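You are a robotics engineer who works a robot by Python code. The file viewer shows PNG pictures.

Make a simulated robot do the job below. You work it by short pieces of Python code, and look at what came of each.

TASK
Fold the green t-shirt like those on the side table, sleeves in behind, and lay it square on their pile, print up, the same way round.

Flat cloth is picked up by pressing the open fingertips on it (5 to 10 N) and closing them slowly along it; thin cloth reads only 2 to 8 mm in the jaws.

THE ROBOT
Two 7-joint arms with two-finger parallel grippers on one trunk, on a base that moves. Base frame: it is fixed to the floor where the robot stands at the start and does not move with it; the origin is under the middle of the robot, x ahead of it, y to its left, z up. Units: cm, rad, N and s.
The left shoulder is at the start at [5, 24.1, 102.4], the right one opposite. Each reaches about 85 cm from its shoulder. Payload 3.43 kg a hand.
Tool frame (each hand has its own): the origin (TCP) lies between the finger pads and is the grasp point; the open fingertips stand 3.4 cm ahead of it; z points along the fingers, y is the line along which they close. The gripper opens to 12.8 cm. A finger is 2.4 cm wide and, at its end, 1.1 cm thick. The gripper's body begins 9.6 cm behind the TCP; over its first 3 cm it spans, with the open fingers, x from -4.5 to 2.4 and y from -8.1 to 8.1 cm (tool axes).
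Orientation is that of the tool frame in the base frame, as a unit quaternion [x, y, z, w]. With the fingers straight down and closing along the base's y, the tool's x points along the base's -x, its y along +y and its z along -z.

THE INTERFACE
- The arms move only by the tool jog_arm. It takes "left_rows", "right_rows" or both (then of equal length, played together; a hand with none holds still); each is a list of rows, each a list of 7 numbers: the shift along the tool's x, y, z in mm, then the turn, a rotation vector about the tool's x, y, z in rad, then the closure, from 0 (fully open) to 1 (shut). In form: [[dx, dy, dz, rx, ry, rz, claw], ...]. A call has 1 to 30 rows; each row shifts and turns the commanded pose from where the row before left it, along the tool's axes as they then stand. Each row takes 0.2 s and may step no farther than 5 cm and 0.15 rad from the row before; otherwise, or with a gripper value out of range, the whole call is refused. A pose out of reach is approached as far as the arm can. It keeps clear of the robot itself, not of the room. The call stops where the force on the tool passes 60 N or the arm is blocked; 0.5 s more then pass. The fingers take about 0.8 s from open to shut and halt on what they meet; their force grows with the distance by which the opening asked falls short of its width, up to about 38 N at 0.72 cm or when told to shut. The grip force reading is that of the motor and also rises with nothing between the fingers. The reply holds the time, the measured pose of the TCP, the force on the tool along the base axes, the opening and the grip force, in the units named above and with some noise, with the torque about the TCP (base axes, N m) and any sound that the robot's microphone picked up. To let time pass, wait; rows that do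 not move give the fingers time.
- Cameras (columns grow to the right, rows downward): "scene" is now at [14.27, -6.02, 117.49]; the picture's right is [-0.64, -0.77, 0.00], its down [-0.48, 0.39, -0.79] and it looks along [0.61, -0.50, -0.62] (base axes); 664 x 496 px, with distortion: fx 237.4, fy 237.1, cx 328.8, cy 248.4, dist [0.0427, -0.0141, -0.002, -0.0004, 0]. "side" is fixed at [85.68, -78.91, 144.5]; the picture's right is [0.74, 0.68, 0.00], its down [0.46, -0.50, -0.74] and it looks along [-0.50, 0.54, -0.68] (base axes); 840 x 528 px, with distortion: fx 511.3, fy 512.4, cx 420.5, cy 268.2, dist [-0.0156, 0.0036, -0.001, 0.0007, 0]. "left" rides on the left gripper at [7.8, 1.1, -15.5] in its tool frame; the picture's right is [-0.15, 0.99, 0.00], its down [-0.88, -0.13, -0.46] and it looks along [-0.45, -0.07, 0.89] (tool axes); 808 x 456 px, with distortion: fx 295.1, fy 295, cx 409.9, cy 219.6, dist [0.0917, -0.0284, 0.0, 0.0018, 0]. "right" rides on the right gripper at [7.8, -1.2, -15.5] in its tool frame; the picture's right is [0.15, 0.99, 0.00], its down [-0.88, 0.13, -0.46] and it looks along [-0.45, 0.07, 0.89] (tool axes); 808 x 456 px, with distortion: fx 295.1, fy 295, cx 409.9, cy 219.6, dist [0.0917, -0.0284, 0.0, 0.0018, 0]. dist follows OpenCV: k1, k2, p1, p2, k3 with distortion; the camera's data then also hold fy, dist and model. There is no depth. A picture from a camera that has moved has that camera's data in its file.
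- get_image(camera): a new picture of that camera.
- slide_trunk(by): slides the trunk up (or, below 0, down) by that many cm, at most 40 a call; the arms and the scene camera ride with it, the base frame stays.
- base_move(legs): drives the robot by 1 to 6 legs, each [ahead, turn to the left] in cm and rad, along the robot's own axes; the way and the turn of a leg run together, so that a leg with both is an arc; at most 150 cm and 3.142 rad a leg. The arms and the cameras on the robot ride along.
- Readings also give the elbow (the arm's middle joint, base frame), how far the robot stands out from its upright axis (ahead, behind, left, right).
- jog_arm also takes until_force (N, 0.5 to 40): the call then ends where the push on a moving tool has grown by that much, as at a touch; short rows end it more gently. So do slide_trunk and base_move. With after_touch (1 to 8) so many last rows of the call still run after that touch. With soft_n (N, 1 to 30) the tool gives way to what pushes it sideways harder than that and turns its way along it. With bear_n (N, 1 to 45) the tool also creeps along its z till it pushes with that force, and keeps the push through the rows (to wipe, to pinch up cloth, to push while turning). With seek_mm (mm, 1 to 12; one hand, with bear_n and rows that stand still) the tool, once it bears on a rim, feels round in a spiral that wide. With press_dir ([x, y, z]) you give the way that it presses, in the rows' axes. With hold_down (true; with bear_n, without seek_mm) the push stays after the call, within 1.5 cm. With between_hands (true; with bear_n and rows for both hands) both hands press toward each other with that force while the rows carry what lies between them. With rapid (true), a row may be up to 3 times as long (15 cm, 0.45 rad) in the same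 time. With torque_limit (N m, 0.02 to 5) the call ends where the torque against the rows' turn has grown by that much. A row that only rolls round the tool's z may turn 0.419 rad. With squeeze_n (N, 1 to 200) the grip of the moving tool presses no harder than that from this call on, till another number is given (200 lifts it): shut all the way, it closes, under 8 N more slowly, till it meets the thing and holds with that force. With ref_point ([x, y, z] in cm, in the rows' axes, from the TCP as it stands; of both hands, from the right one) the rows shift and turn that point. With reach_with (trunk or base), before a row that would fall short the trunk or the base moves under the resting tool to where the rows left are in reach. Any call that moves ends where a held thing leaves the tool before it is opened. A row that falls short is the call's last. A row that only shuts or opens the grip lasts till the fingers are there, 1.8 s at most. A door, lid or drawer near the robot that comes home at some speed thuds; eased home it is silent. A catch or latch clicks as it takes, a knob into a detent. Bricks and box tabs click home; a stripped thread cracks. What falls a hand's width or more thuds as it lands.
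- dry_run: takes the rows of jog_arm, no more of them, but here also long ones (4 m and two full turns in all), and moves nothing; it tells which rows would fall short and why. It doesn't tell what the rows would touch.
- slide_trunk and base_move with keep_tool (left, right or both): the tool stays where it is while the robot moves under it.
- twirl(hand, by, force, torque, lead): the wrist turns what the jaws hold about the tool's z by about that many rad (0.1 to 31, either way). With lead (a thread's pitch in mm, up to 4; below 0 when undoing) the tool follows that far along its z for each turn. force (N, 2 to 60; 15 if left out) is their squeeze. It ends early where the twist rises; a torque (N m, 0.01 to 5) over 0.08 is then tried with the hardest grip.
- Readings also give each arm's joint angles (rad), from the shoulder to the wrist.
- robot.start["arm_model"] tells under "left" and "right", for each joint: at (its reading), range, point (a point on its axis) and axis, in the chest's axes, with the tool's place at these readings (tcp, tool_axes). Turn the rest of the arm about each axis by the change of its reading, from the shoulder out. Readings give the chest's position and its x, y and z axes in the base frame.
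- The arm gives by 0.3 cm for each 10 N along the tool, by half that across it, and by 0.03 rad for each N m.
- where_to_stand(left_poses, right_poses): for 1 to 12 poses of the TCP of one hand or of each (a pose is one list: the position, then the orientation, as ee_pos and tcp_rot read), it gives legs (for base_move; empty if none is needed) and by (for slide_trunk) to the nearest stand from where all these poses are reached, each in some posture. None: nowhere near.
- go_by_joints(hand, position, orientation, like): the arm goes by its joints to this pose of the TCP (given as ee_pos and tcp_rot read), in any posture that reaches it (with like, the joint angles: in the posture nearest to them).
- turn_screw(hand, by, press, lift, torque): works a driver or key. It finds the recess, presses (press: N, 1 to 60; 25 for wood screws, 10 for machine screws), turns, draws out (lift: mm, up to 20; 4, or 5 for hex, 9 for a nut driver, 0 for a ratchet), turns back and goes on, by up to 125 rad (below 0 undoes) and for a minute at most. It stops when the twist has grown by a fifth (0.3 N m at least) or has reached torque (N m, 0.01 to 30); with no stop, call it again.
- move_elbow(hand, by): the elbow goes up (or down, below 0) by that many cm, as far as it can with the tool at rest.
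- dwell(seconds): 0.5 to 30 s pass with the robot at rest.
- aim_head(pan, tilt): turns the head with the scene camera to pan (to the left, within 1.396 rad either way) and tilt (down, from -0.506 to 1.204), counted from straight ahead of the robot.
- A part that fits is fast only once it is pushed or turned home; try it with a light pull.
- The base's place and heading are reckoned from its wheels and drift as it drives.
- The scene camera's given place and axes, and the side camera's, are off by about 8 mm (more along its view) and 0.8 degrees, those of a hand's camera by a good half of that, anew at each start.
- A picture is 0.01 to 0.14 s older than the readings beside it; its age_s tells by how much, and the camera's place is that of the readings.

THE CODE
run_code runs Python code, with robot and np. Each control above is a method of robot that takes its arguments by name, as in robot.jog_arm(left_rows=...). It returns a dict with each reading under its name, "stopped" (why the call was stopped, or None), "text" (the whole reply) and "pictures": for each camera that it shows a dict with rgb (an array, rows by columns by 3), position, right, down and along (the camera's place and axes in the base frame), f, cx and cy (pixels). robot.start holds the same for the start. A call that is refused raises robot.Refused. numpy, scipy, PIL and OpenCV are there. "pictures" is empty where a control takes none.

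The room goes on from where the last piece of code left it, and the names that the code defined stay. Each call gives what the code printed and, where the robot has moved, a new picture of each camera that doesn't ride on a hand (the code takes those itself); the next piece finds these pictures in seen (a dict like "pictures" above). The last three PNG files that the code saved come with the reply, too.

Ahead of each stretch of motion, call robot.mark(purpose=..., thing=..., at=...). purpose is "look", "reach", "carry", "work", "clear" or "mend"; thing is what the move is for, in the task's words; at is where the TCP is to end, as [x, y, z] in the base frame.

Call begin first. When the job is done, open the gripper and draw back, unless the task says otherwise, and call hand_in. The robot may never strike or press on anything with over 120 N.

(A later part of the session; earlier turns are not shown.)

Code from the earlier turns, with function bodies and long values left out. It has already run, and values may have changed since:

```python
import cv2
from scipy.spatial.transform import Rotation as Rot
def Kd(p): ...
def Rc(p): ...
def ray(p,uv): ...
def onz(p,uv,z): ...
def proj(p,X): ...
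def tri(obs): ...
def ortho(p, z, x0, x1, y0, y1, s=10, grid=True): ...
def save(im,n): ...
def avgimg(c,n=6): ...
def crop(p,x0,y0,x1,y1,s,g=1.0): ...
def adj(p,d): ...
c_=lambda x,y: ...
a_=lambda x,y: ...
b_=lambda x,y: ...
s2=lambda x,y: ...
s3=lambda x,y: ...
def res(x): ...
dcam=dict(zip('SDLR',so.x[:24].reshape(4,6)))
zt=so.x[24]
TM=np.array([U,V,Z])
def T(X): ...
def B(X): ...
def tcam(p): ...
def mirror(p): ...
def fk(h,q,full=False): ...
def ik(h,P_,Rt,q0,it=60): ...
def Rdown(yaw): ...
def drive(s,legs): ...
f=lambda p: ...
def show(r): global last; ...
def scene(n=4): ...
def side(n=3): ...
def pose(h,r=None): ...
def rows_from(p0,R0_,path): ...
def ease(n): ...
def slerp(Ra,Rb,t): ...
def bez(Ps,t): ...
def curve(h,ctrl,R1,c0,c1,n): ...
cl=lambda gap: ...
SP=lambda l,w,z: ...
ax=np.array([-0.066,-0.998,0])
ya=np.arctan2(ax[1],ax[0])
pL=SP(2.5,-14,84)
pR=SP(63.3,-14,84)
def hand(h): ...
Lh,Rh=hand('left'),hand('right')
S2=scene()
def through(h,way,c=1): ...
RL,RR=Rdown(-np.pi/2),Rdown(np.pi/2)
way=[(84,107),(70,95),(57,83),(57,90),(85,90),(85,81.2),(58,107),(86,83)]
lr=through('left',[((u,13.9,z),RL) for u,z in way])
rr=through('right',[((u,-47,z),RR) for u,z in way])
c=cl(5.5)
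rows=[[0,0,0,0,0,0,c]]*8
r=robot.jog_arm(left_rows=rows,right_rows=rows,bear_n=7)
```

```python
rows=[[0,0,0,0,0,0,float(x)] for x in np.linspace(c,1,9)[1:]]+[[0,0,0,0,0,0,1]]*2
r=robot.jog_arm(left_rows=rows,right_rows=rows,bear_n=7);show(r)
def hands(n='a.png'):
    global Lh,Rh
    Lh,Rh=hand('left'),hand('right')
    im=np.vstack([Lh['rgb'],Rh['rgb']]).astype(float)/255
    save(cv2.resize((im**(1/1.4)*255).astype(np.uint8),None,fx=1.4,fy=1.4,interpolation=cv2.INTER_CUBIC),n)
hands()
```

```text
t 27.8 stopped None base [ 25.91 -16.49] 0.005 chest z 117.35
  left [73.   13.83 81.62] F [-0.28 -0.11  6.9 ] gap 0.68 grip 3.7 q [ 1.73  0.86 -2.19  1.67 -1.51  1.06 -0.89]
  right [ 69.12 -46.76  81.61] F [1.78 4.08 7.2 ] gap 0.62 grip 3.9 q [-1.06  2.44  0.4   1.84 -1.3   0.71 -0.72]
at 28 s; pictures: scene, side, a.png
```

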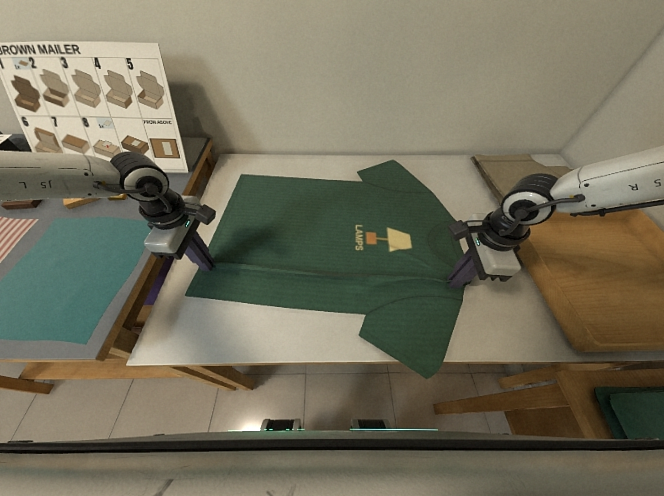

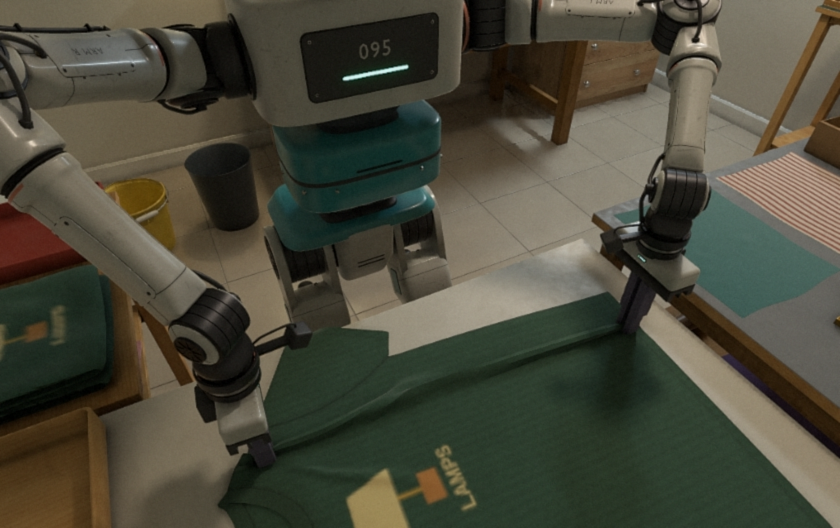

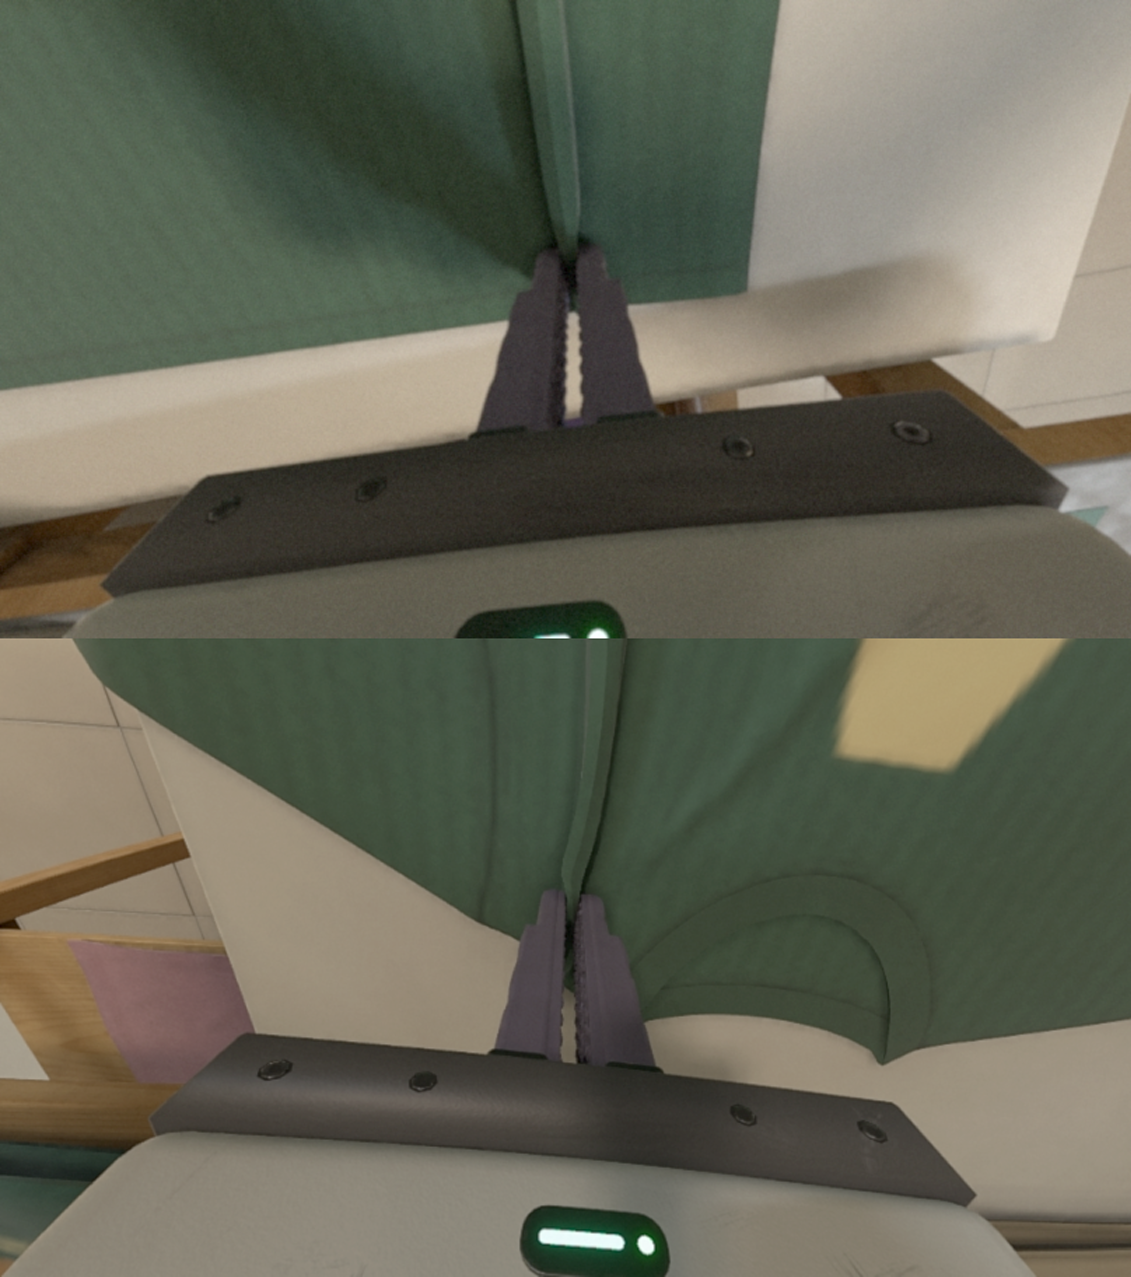

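```python
print(r['text'])
g=robot.get_image(camera='scene');print(g['text'])
```

```text
clock: 27.8
left_ee_pos: [73.22, -12.63, 81.62]
left_tcp_rot: [-0.542, 0.84, -0.003, 0.0]
left_wrist_force: [-0.3, 0.0, 6.9]
left_mean force: [-0.37, -0.01, 6.83]
left_moment: [0.22, 0.15, -0.21]
left_finger_gap: 0.68
left_grip_force: 3.7
left_joint angles: [1.728, 0.86, -2.189, 1.665, -1.506, 1.063, -0.887]
left_elbow: [59.7, 10.1, 119.6]
right_ee_pos: [48.35, -68.01, 81.61]
right_tcp_rot: [0.841, 0.542, 0.002, 0.001]
right_wrist_force: [3.1, 3.2, 7.2]
right_mean force: [2.89, 2.93, 7.11]
right_moment: [-0.58, 0.34, 0.07]
right_finger_gap: 0.62
right_grip_force: 3.9
right_joint angles: [-1.063, 2.445, 0.401, 1.84, -1.297, 0.709, -0.716]
right_elbow: [29.4, -74.6, 127.5]
left joints allow a turn about the tool's z of: [2.094, -3.84]
right joints allow a turn about the tool's z of: [3.665, -2.269]
trunk travel left (down, up): [-34.5, 5.6]
robot x, y, heading: [18.49, -24.52, -0.353]
stands out: [54.0, 28.0, 54.0, 51.0]
chest position: [18.79, -24.46, 117.35]
chest axes: [[0.9386, -0.345, 0.0012], [0.345, 0.9386, -0.0002], [-0.001, 0.0006, 1.0]]
head pan, tilt: [0.0, 0.949]
taken
at 28 s; pictures: none, as the robot has not moved
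```

```python
rows=[[0,0,0,0,0,0,1]]*3
show(robot.jog_arm(left_rows=rows,right_rows=rows))
```

```text
t 28.5 stopped None base [ 25.91 -16.49] 0.005 chest z 117.35
  left [73.   13.83 81.62] F [-0.28 -0.11  6.8 ] gap 0.68 grip 3.5 q [ 1.73  0.86 -2.19  1.67 -1.51  1.06 -0.89]
  right [ 69.12 -46.76  81.61] F [1.69 4.05 7.2 ] gap 0.62 grip 4.4 q [-1.06  2.44  0.4   1.84 -1.3   0.71 -0.72]
at 29 s; pictures: scene, side
```

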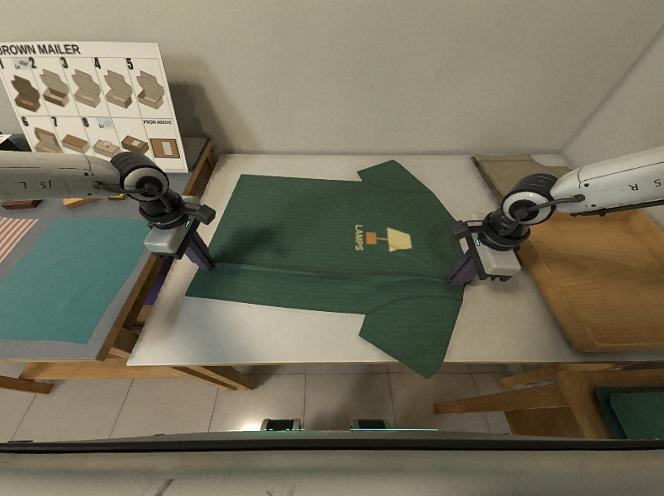

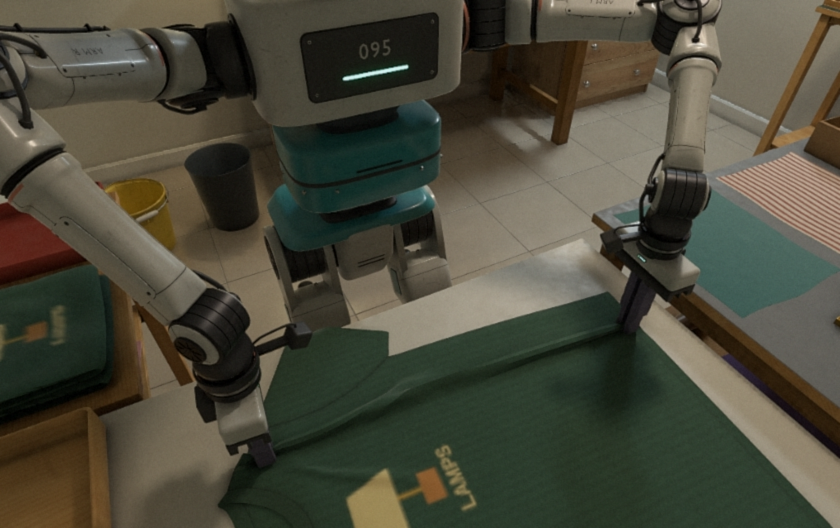

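```python
RL,RR=Rdown(-np.pi/2+0.015),Rdown(np.pi/2+0.015)
pL=np.array([81.5,14.2,107]);pR=np.array([82.4,-47.2,107])
lr=curve('left',[pose('left')[0]+[0,0.3,14],pL],RL,1,1,18);rr=curve('right',[pose('right')[0]+[0,-0.3,14],pR],RR,1,1,18)
d=robot.dry_run(left_rows=lr,right_rows=rr)['text'];print(d)
if d.startswith('every'):
    robot.mark(purpose='work',thing='green t-shirt, fold near side under',at=B(pL).tolist())
    show(robot.jog_arm(left_rows=lr,right_rows=rr));hands()
```

```text
every row is in reach
t 32.6 stopped None base [ 25.91 -16.49] 0.005 chest z 117.34
  left [ 81.66  14.11 106.59] F [-0.18 -0.39 -1.2 ] gap 0.35 grip 37.5 q [ 2.04  0.67 -1.98  1.2  -1.2   1.62 -1.1 ]
  right [ 82.44 -47.14 106.57] F [ 1.   3.9 -1. ] gap 0.32 grip 38.2 q [-0.94  2.56  0.82  1.16 -0.96  1.48 -1.23]
at 34 s; pictures: scene, side, a.png
```

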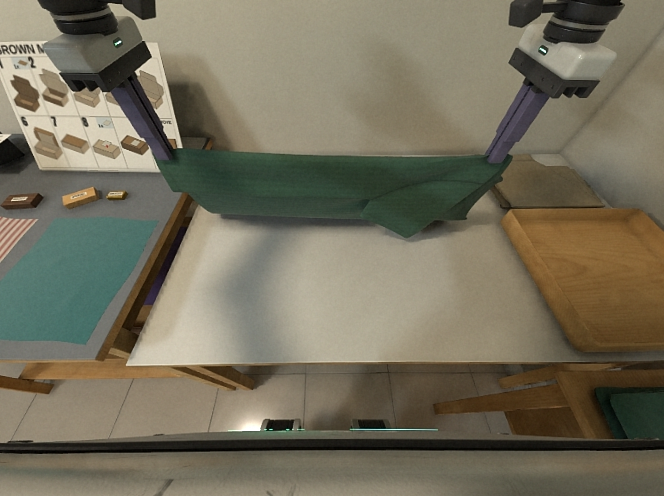

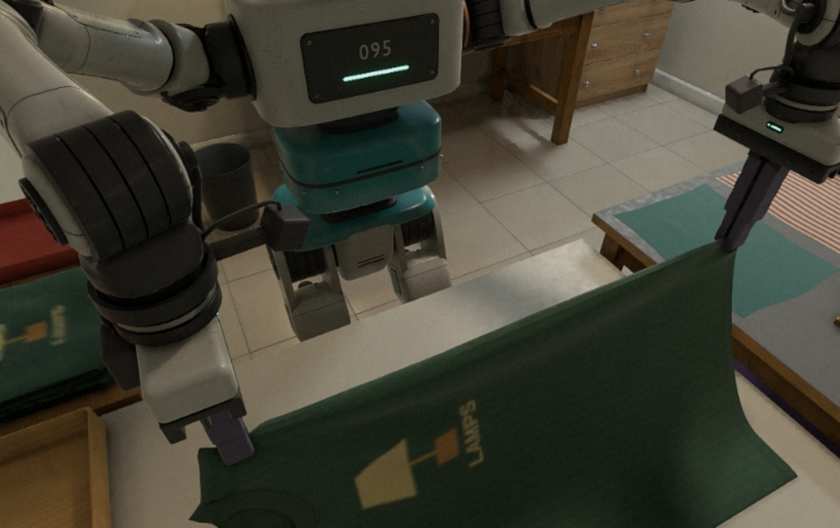

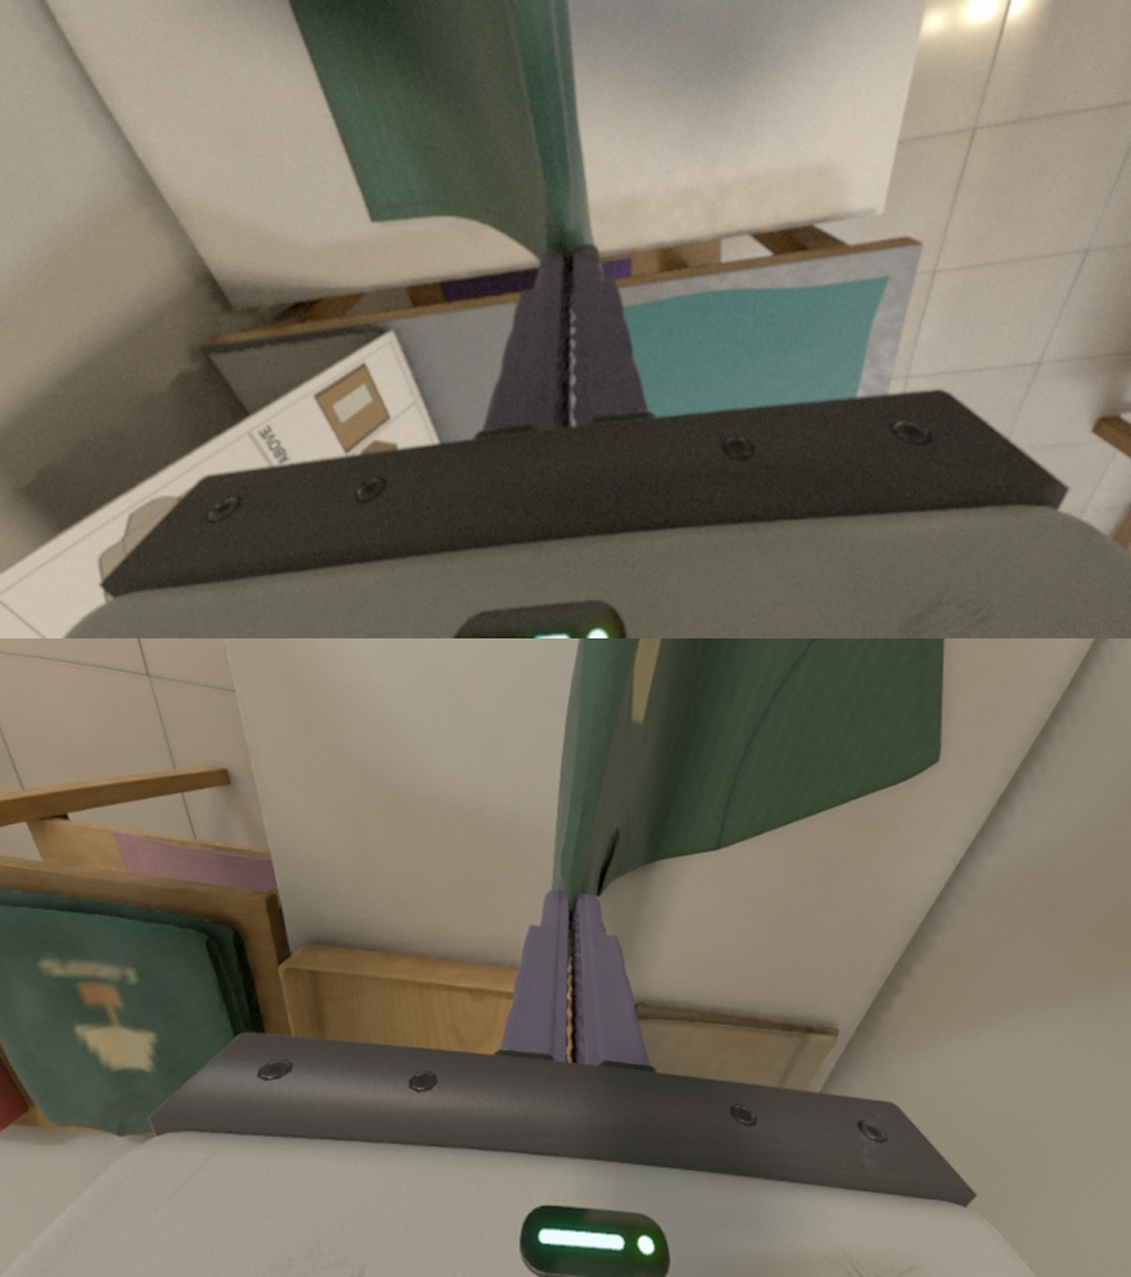

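```python
Rpile=Rh
S3=scene()
def onu(p,uv,u):
    v=ray(p,uv);o=np.array(p['position']);return o+v*((u-o[0])/v[:,0:1])
print(onu(S3,[(408,237),(175,191),(362,217),(300,200),(330,155)],81.8))
def tiltR(R,axis,a): return Rot.from_rotvec(np.array(axis,float)*a).as_matrix()@R
def tippath(h,ctrl,R1,c0,c1,n,ts=None):
    p0,R0_=pose(h);t0=p0+3.4*R0_[:,2];path=[]
    for t in (ease(n) if ts is None else ts):
        R=slerp(R0_,R1,t);path.append((bez([t0]+list(ctrl),t)-3.4*R[:,2],R,c0+(c1-c0)*t))
    return rows_from(p0,R0_,path)
RL2,RR2=tiltR(RL,[0,-1,0],0.35),tiltR(RR,[0,-1,0],0.35);print(RL2[:,2])
lr=tippath('left',[[80,14.2,96],[66,14.2,85],[55.5,14.2,79.7]],RL2,1,1,24)
rr=tippath('right',[[80.9,-47.2,96],[66.9,-47.2,85],[56.4,-47.2,79.7]],RR2,1,1,24)
print([bez([[81.6,103.2],[80,96],[66,85],[55.5,79.7]],t).round(1).tolist() for t in np.linspace(0,1,11)])
d=robot.dry_run(left_rows=lr,right_rows=rr)['text'];print(d)
save(crop(S3,140,130,540,260,3,1.4),'a.png')
```

```text
[[ 81.8  -38.02  79.59]
 [ 81.8   17.01  94.42]
 [ 81.8  -24.62  87.24]
 [ 81.8   -9.87  92.54]
 [ 81.8  -16.54 103.87]]
[ 0.34  0.   -0.94]
[[81.6, 103.2], [80.8, 100.9], [79.3, 98.5], [77.2, 96.0], [74.7, 93.3], [71.9, 90.7], [68.8, 88.2], [65.5, 85.8], [62.1, 83.5], [58.7, 81.5], [55.5, 79.7]]
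left hand would fall short: row 21, 22, 23, 24 (row 21: joint 4 at its end (1 is at the shoulder); short by 0.8 cm and 0.0 rad; the last pose is in reach with the trunk moved by 5.0 cm; with reach_with the robot looks for a place from which the rows are in reach)
right hand would fall short: row 22, 23, 24 (row 22: joint 4 at its end (1 is at the shoulder); short by 0.8 cm and 0.017 rad; the last pose is in reach with the trunk moved by 5.0 cm; with reach_with the robot looks for a place from which the rows are in reach)
at 34 s; pictures: scene, side, a.png
```

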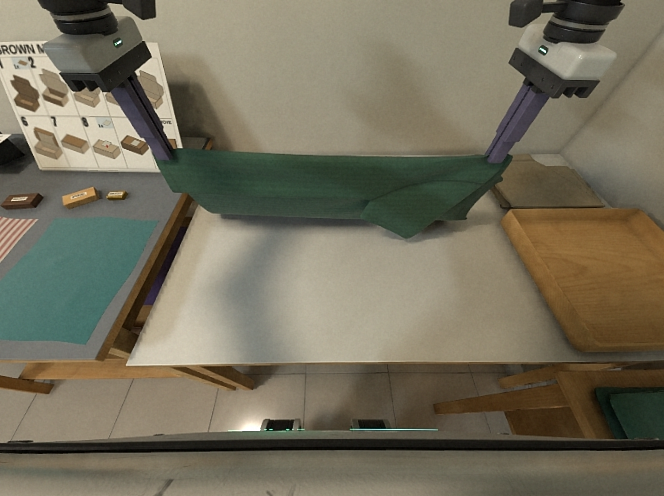

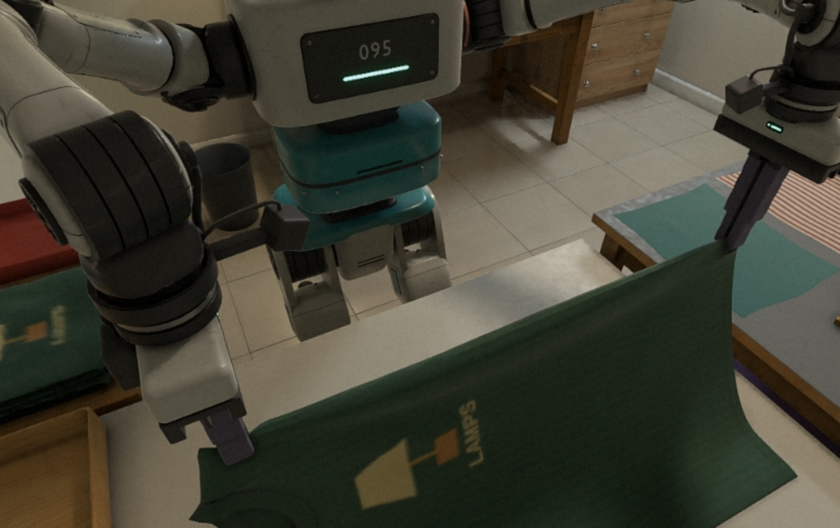

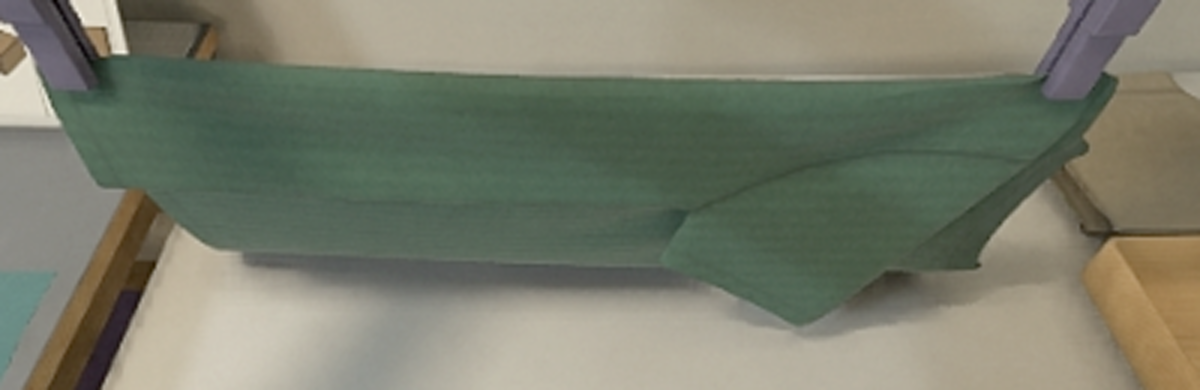

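```python
RL2,RR2=tiltR(RL,[0,-1,0],0.2),tiltR(RR,[0,-1,0],0.2)
lr=tippath('left',[[80,14.4,96],[66,14.4,85],[56,14.4,79.6]],RL2,1,1,26)
rr=tippath('right',[[80.9,-47.4,96],[66.9,-47.4,85],[56.9,-47.4,79.6]],RR2,1,1,26)
d=robot.dry_run(left_rows=lr,right_rows=rr)['text'];print(d)
if d.startswith('every'):
    robot.mark(purpose='work',thing='green t-shirt, fold near side under',at=B([55.3,14.4,82.9]).tolist())
    show(robot.jog_arm(left_rows=lr,right_rows=rr));hands()
    S4=scene();save(ortho(S4,zt+.4,40,110,-70,30,s=11),'b.png')
```

```text
every row is in reach
t 39.5 stopped None base [ 25.91 -16.49] 0.005 chest z 117.43
  left [55.26 14.29 83.04] F [ 1.05 -1.1  -1.2 ] gap 0.35 grip 38.4 q [ 1.68  1.45 -2.22  2.48 -2.2   1.16 -0.39]
  right [ 56.31 -47.43  82.92] F [0.28 4.38 0.4 ] gap 0.32 grip 37.7 q [-0.84  1.88  0.22  2.46 -2.19  0.95 -0.28]
at 40 s; pictures: scene, side, a.png, b.png
```

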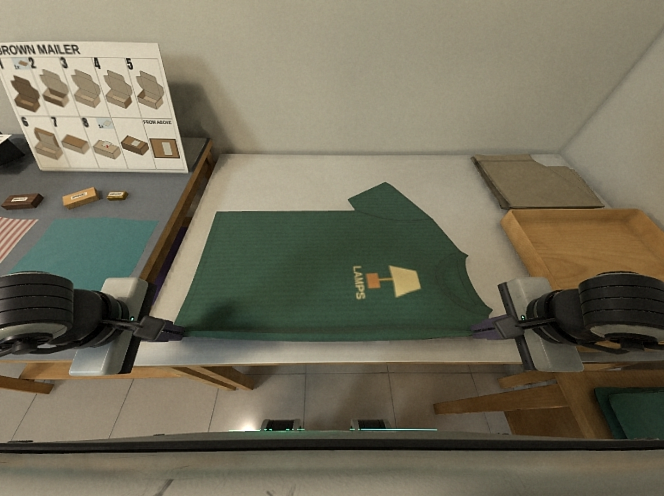

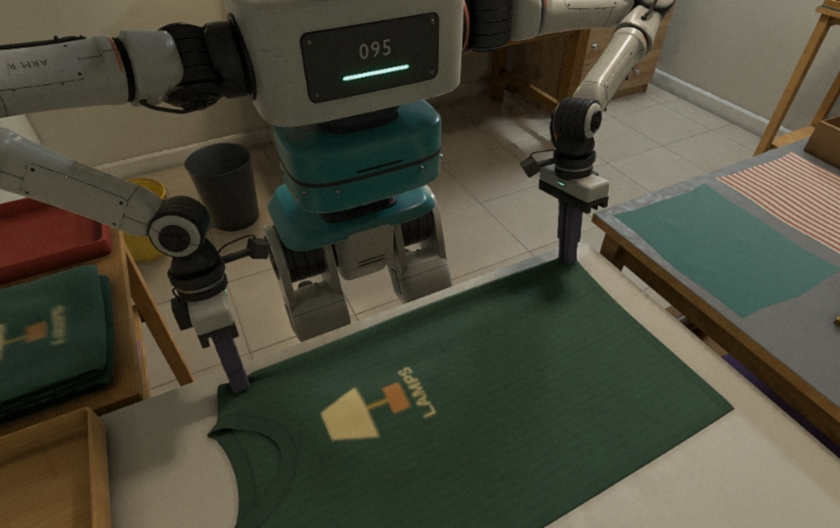

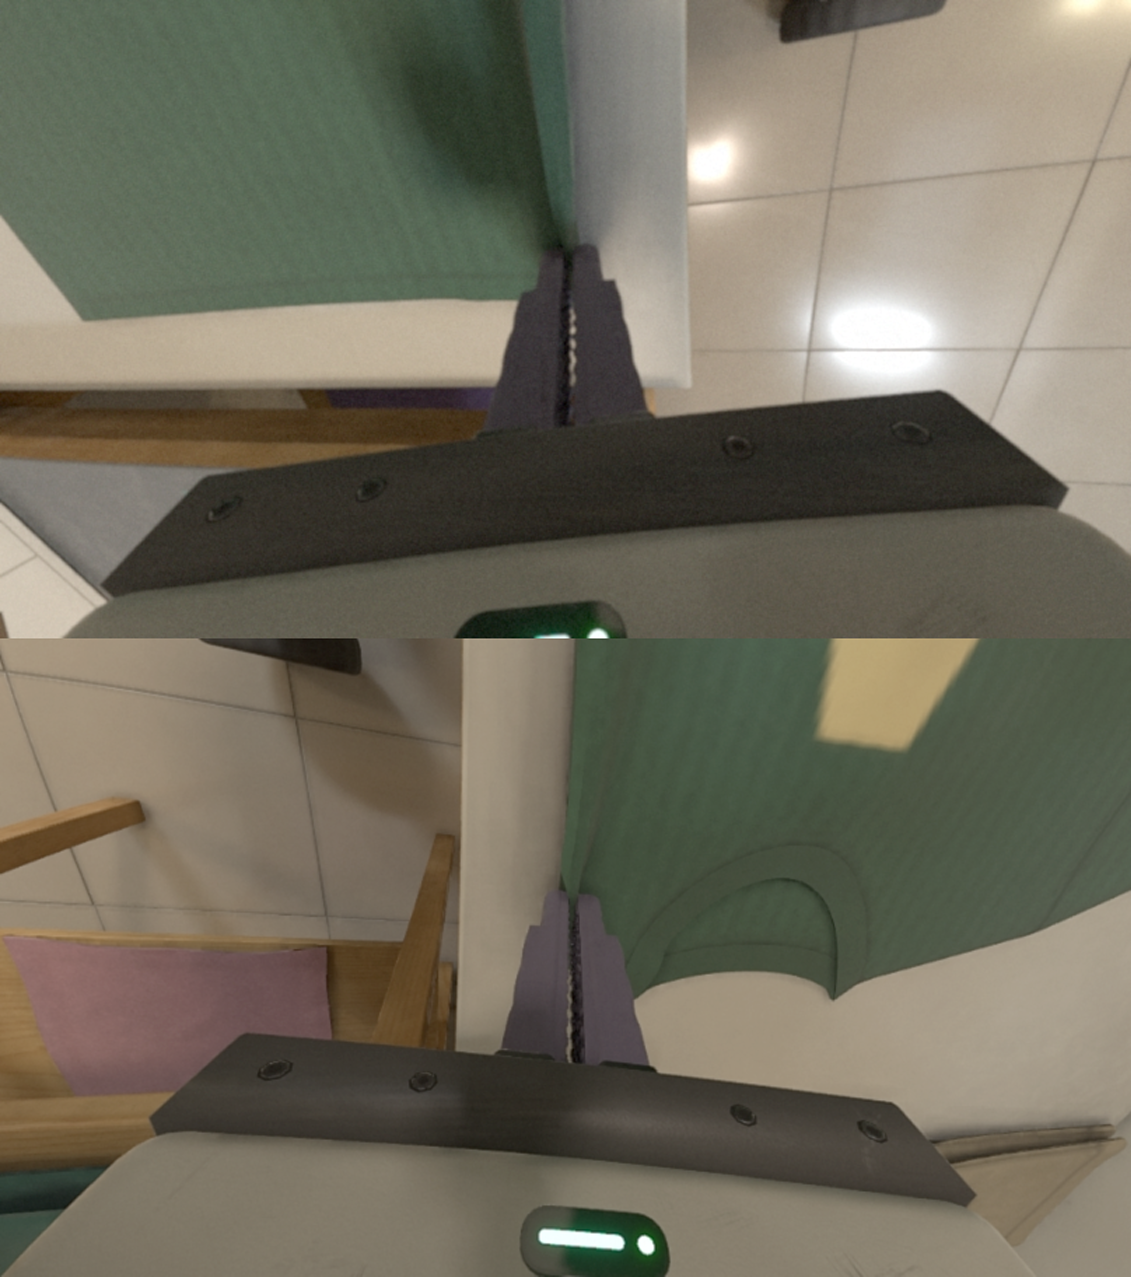

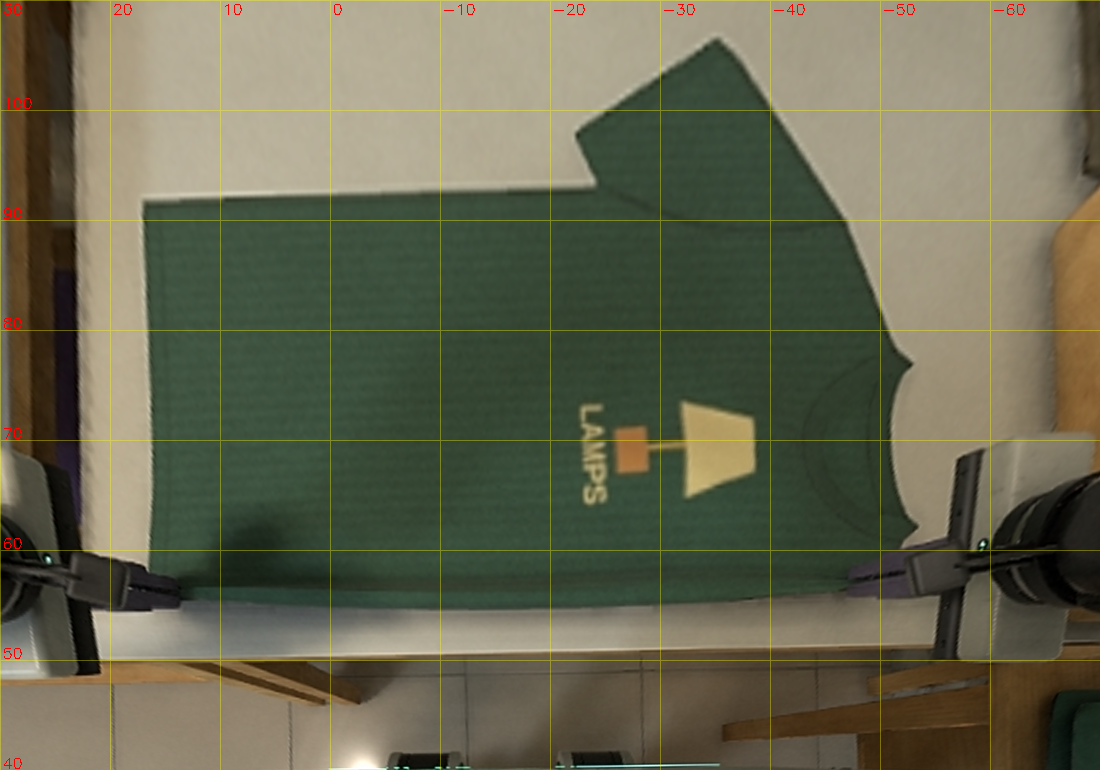

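```python
robot.mark(purpose='clear',thing='green t-shirt',at=B([55.5,14.4,93]).tolist())
def release(h,ctrl,R1,gap0,gap1,n):
    return [[0,0,0,0,0,0,cl(gap0)]]+tippath(h,ctrl,R1,cl(gap0),cl(gap1),n)
lr=release('left',[[54.3,14.4,82],[55,14.4,86],[56,14.4,90]],RL,2.6,5.5,7)
rr=release('right',[[55.2,-47.4,82],[56,-47.4,86],[57,-47.4,90]],RR,2.6,5.5,7)
d=robot.dry_run(left_rows=lr,right_rows=rr)['text'];print(d)
if d.startswith('every'):
    show(robot.jog_arm(left_rows=lr,right_rows=rr))
    S4=scene();save(ortho(S4,zt+.4,40,110,-70,30,s=11),'b.png')
def tochest(p,R,r=None):
    r=r or last;A=np.array(r['chest axes']);return A@(B(p)-np.array(r['chest position'])),A@TM.T@R
def fromchest(p,r=None):
    r=r or last;A=np.array(r['chest axes']);return T(p@A+np.array(r['chest position']))
q0=np.array(last['right_joint angles'])
for seed in ([1.7,0.7,2.1,1.2,1.3,1.2,-2],[1.7,0.7,2.1,1.2,-1.3,1.2,-1],[1.2,0.7,-1.5,1.2,-1.3,1.2,-1],[1.7,0.7,-2.1,1.2,-1.3,1.2,-1]):
    q1,e=ik('right',*tochest([83.3,-45.5,90],RR),seed,200);print(q1,e,fromchest(fk('right',q1,True)[2][3]))
    print(np.array([fromchest(fk('right',q0+(q1-q0)*t)[0]) for t in np.linspace(0,1,9)]).round(0).tolist())
```

```text
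every row is in reach
t 42.1 stopped None base [ 25.91 -16.49] 0.005 chest z 117.33
  left [55.96 14.38 93.37] F [-0.4   0.49 -0.3 ] gap 5.54 grip 0.1 q [ 1.91  1.42 -1.94  2.41 -1.57  1.5  -0.57]
  right [ 56.91 -47.51  93.39] F [1.07 3.71 0.1 ] gap 5.51 grip 0.2 q [-0.44  1.95  0.29  2.38 -1.45  1.2  -0.66]
[ 1.87 -0.37  2.26  1.22  1.07  1.16 -2.22] 0.008860080147824157 [ 59.83 -30.36 124.78]
[[57.0, -47.0, 93.0], [65.0, -42.0, 110.0], [62.0, -43.0, 131.0], [47.0, -51.0, 145.0], [28.0, -66.0, 143.0], [21.0, -79.0, 123.0], [34.0, -82.0, 99.0], [60.0, -71.0, 86.0], [83.0, -45.0, 90.0]]
[ 1.99 -0.25  2.55  1.22  0.77  1.02 -2.1 ] 0.01882884992732327 [ 59.75 -33.69 128.1 ]
[[57.0, -47.0, 93.0], [66.0, -42.0, 112.0], [62.0, -44.0, 134.0], [44.0, -53.0, 148.0], [24.0, -67.0, 143.0], [16.0, -80.0, 121.0], [31.0, -82.0, 95.0], [59.0, -70.0, 83.0], [83.0, -46.0, 90.0]]
[ 1.53  0.7  -1.62  1.22 -1.58  1.49 -1.06] 0.006629582994673685 [ 56.43 -58.79 116.13]
[[57.0, -47.0, 93.0], [60.0, -52.0, 93.0], [62.0, -55.0, 91.0], [65.0, -55.0, 89.0], [67.0, -53.0, 86.0], [71.0, -50.0, 85.0], [74.0, -47.0, 84.0], [79.0, -45.0, 86.0], [83.0, -45.0, 90.0]]
[ 1.77  0.65 -2.07  1.22 -1.28  1.28 -1.09] 0.009273447489786629 [ 56.93 -57.62 121.55]
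[[57.0, -47.0, 93.0], [59.0, -51.0, 93.0], [61.0, -53.0, 90.0], [63.0, -51.0, 87.0], [66.0, -48.0, 85.0], [69.0, -44.0, 83.0], [73.0, -42.0, 83.0], [77.0, -42.0, 85.0], [83.0, -45.0, 90.0]]
at 42 s; pictures: scene, side, b.png
```

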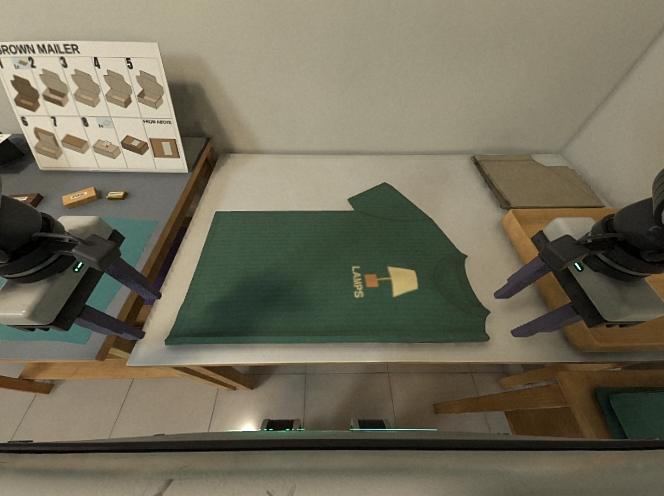

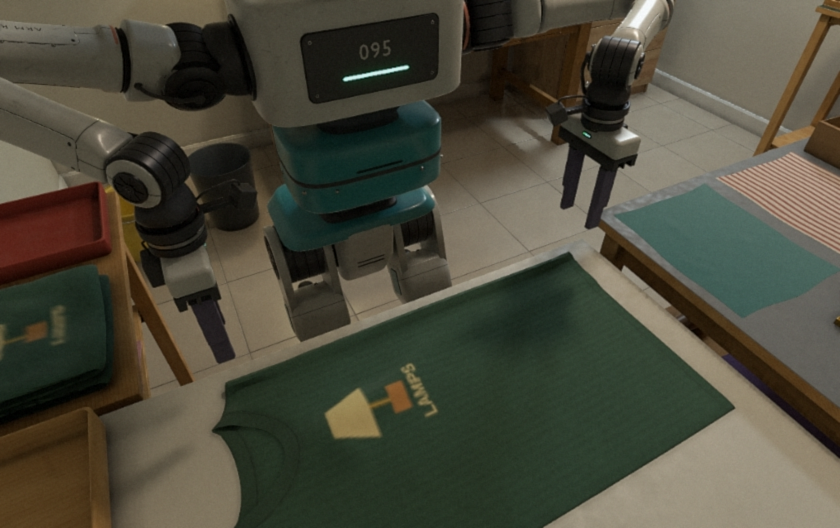

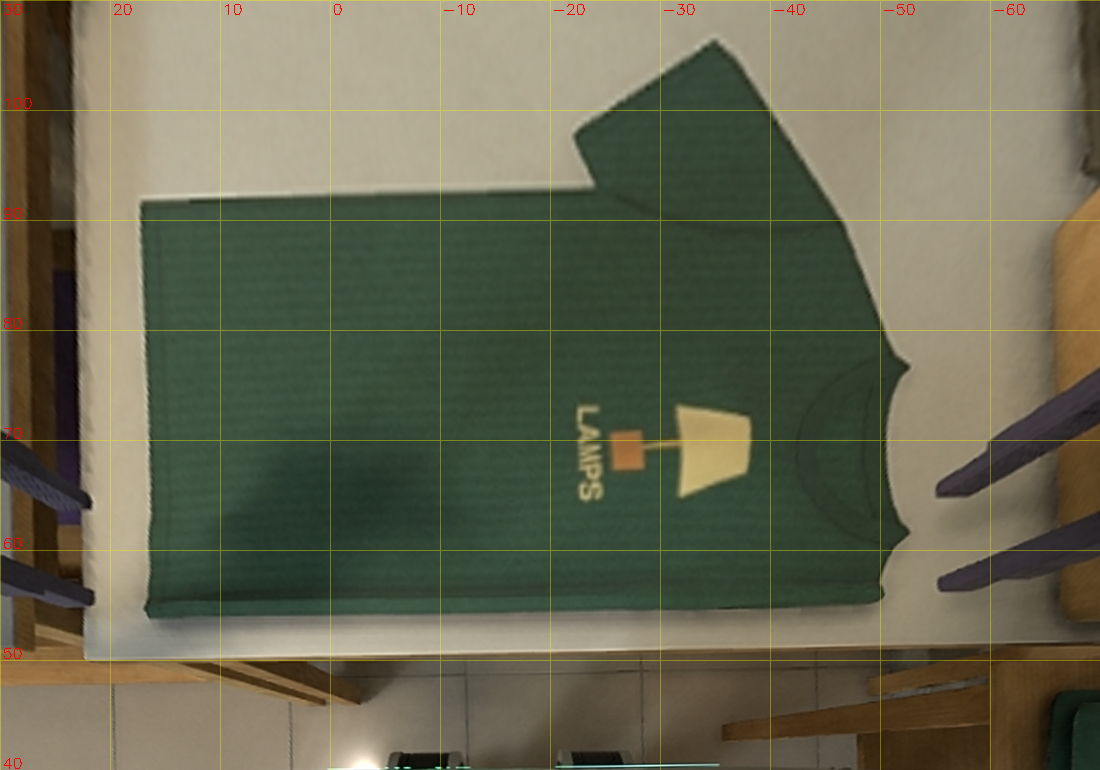

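```python
RL,RR=Rdown(-np.pi/2+0.028),Rdown(np.pi/2+0.028)
tp=[81,-45.3,93]
q1,e=ik('right',*tochest(tp,RR),[1.5,0.75,-1.5,1.22,-1.58,1.55,-1.06],200);print(q1,e)
pth=np.array([fromchest(fk('right',q0+(q1-q0)*t)[0]) for t in np.linspace(0,1,9)]);print(pth.round(0).tolist())
assert pth[:,2].min()>85.5
robot.mark(purpose='reach',thing='green t-shirt, far fold line',at=B([83.3,-45.3,82]).tolist())
show(robot.go_by_joints(hand='right',position=B(tp).tolist(),orientation=Rot.from_matrix(TM.T@RR).as_quat().tolist(),like=q1.tolist()))
pL=np.array([81.1,14.4,82.6]);pR=np.array([83.3,-45.3,82.8])
lr=curve('left',[pL+[0,0,10],pL],RL,c,c,12);rr=curve('right',[pR+[0,0,6],pR],RR,c,c,12)
d=robot.dry_run(left_rows=lr,right_rows=rr)['text'];print(d)
if d.startswith('every'):
    show(robot.jog_arm(left_rows=lr,right_rows=rr));hands()
    save(np.hstack([ortho(Lh,zt+.2,62,97,-10,25,s=16),ortho(Rh,zt+.2,62,97,-60,-25,s=16)]),'c.png')
```

```text
[ 1.52  0.77 -1.52  1.37 -1.61  1.58 -1.  ] 0.002231876359916726
[[57.0, -47.0, 93.0], [60.0, -52.0, 94.0], [62.0, -54.0, 92.0], [64.0, -55.0, 91.0], [67.0, -53.0, 89.0], [70.0, -51.0, 87.0], [73.0, -48.0, 88.0], [77.0, -46.0, 89.0], [81.0, -45.0, 93.0]]
t 46.2 stopped None base [ 25.91 -16.49] 0.005 chest z 117.43
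  left [55.99 14.39 93.33] F [ 0.34 -0.62 -0.2 ] gap 5.54 grip 0.0 q [ 1.91  1.41 -1.95  2.4  -1.57  1.5  -0.58]
  right [ 80.99 -45.3   92.98] F [ 0.54  1.7  -1.5 ] gap 5.51 grip 0.1 q [ 1.5   0.77 -1.49  1.36 -1.62  1.59 -1.  ]
every row is in reach
t 48.9 stopped None base [ 25.91 -16.49] 0.005 chest z 117.28
  left [81.17 14.47 82.63] F [ 2.2  -1.31  1.9 ] gap 5.54 grip 0.2 q [ 1.54  0.72 -1.9   1.26 -1.48  1.23 -1.02]
  right [ 83.38 -45.3   82.75] F [ 0.69  2.71 -1.6 ] gap 5.51 grip 0.1 q [ 1.34  0.66 -1.53  1.16 -1.7   1.41 -1.1 ]
at 49 s; pictures: scene, side, a.png, c.png
```

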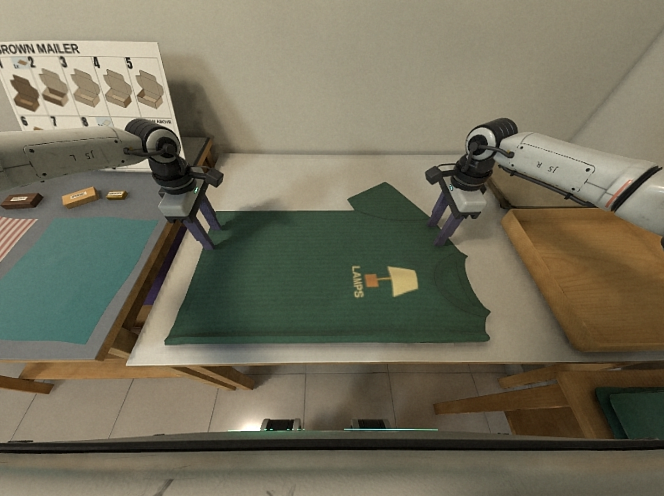

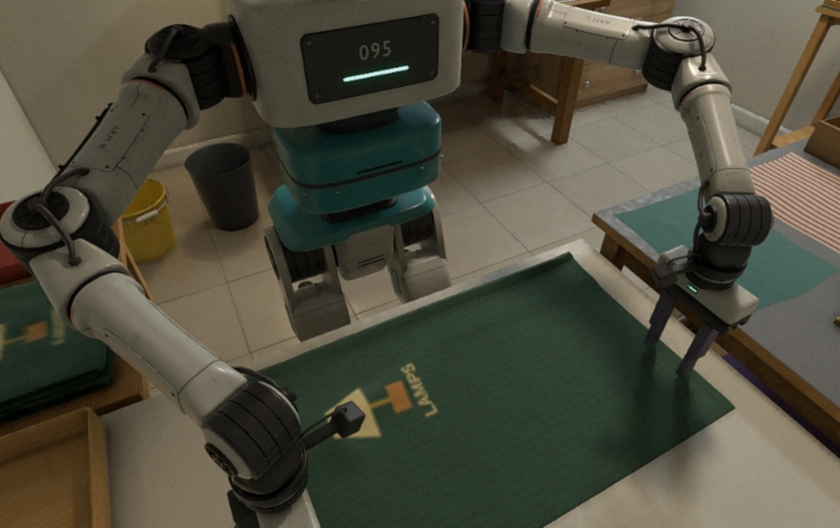

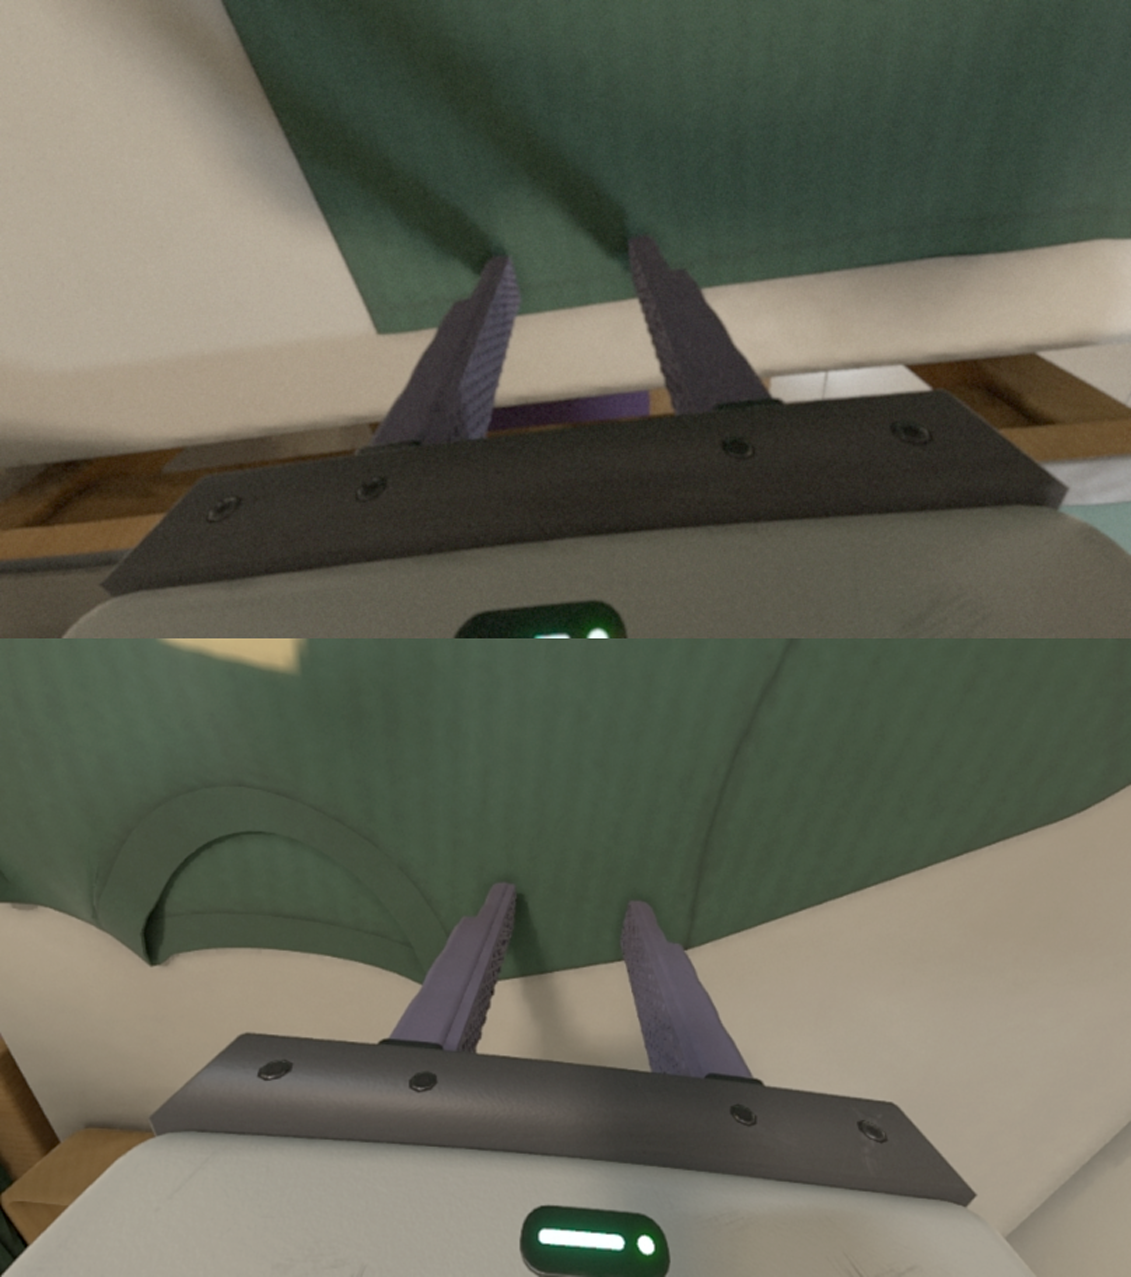

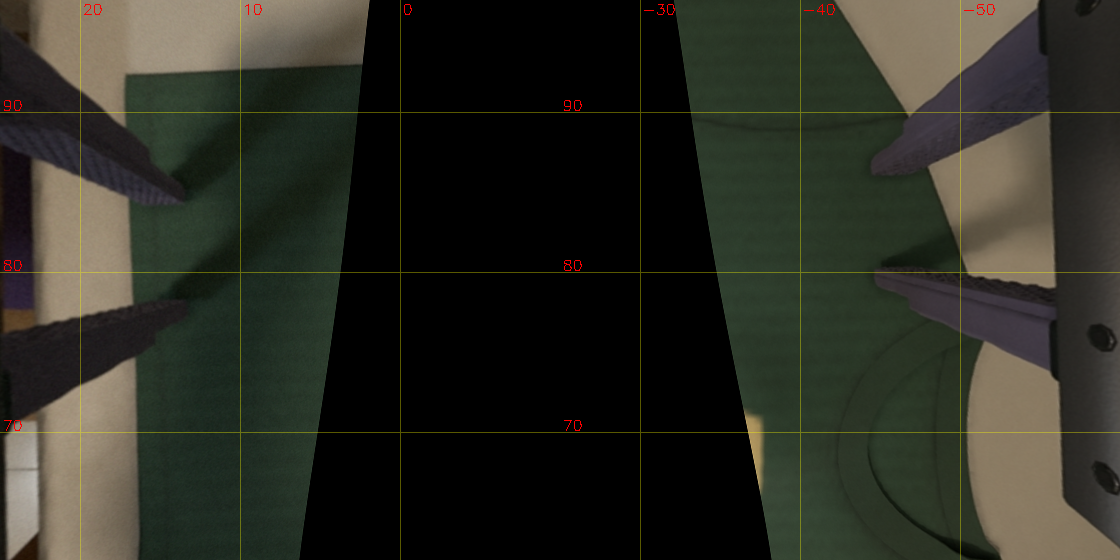

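```python
rows=[[0,0,0,0,0,0,c]]*9
show(robot.jog_arm(left_rows=rows,right_rows=rows,bear_n=7))
def pinch_rows(h,dirv,g0=5.5,n=10):
    R=pose(h)[1];gs=list(np.linspace(g0,1.5,n+1)[1:])+[0.0];rows=[];gp=g0
    for g in gs:
        ge=max(g,0.7);d=R.T@np.array(dirv,float)*10*(gp-ge)/2;gp=ge
        rows.append([float(d[0]),float(d[1]),0,0,0,0,cl(g)])
    return rows+[[0,0,0,0,0,0,1]]*4
show(robot.jog_arm(left_rows=pinch_rows('left',[-1,-0.028,0]),right_rows=pinch_rows('right',[-1,-0.028,0]),bear_n=7))
hands();S4=scene();save(ortho(S4,zt+.4,40,110,-70,30,s=11),'b.png')
```

```text
t 51.0 stopped None base [ 25.91 -16.49] 0.005 chest z 117.29
  left [81.09 14.5  81.62] F [-0.73 -0.91  6.5 ] gap 5.54 grip 0.4 q [ 1.52  0.71 -1.9   1.25 -1.49  1.21 -1.03]
  right [ 83.37 -45.31  81.59] F [-0.13  0.91  6.3 ] gap 5.51 grip 0.5 q [ 1.32  0.65 -1.54  1.13 -1.7   1.38 -1.11]
t 54.3 stopped None base [ 25.91 -16.49] 0.005 chest z 117.28
  left [78.92 14.41 81.62] F [ 2.69 -0.91  6.5 ] gap 0.51 grip 4.7 q [ 1.54  0.78 -1.92  1.39 -1.53  1.19 -0.95]
  right [ 81.21 -45.26  81.63] F [3.4 4.9 7.2] gap 0.57 grip 5.6 q [ 1.31  0.73 -1.54  1.28 -1.72  1.37 -1.04]
at 54 s; pictures: scene, side, a.png, b.png
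```

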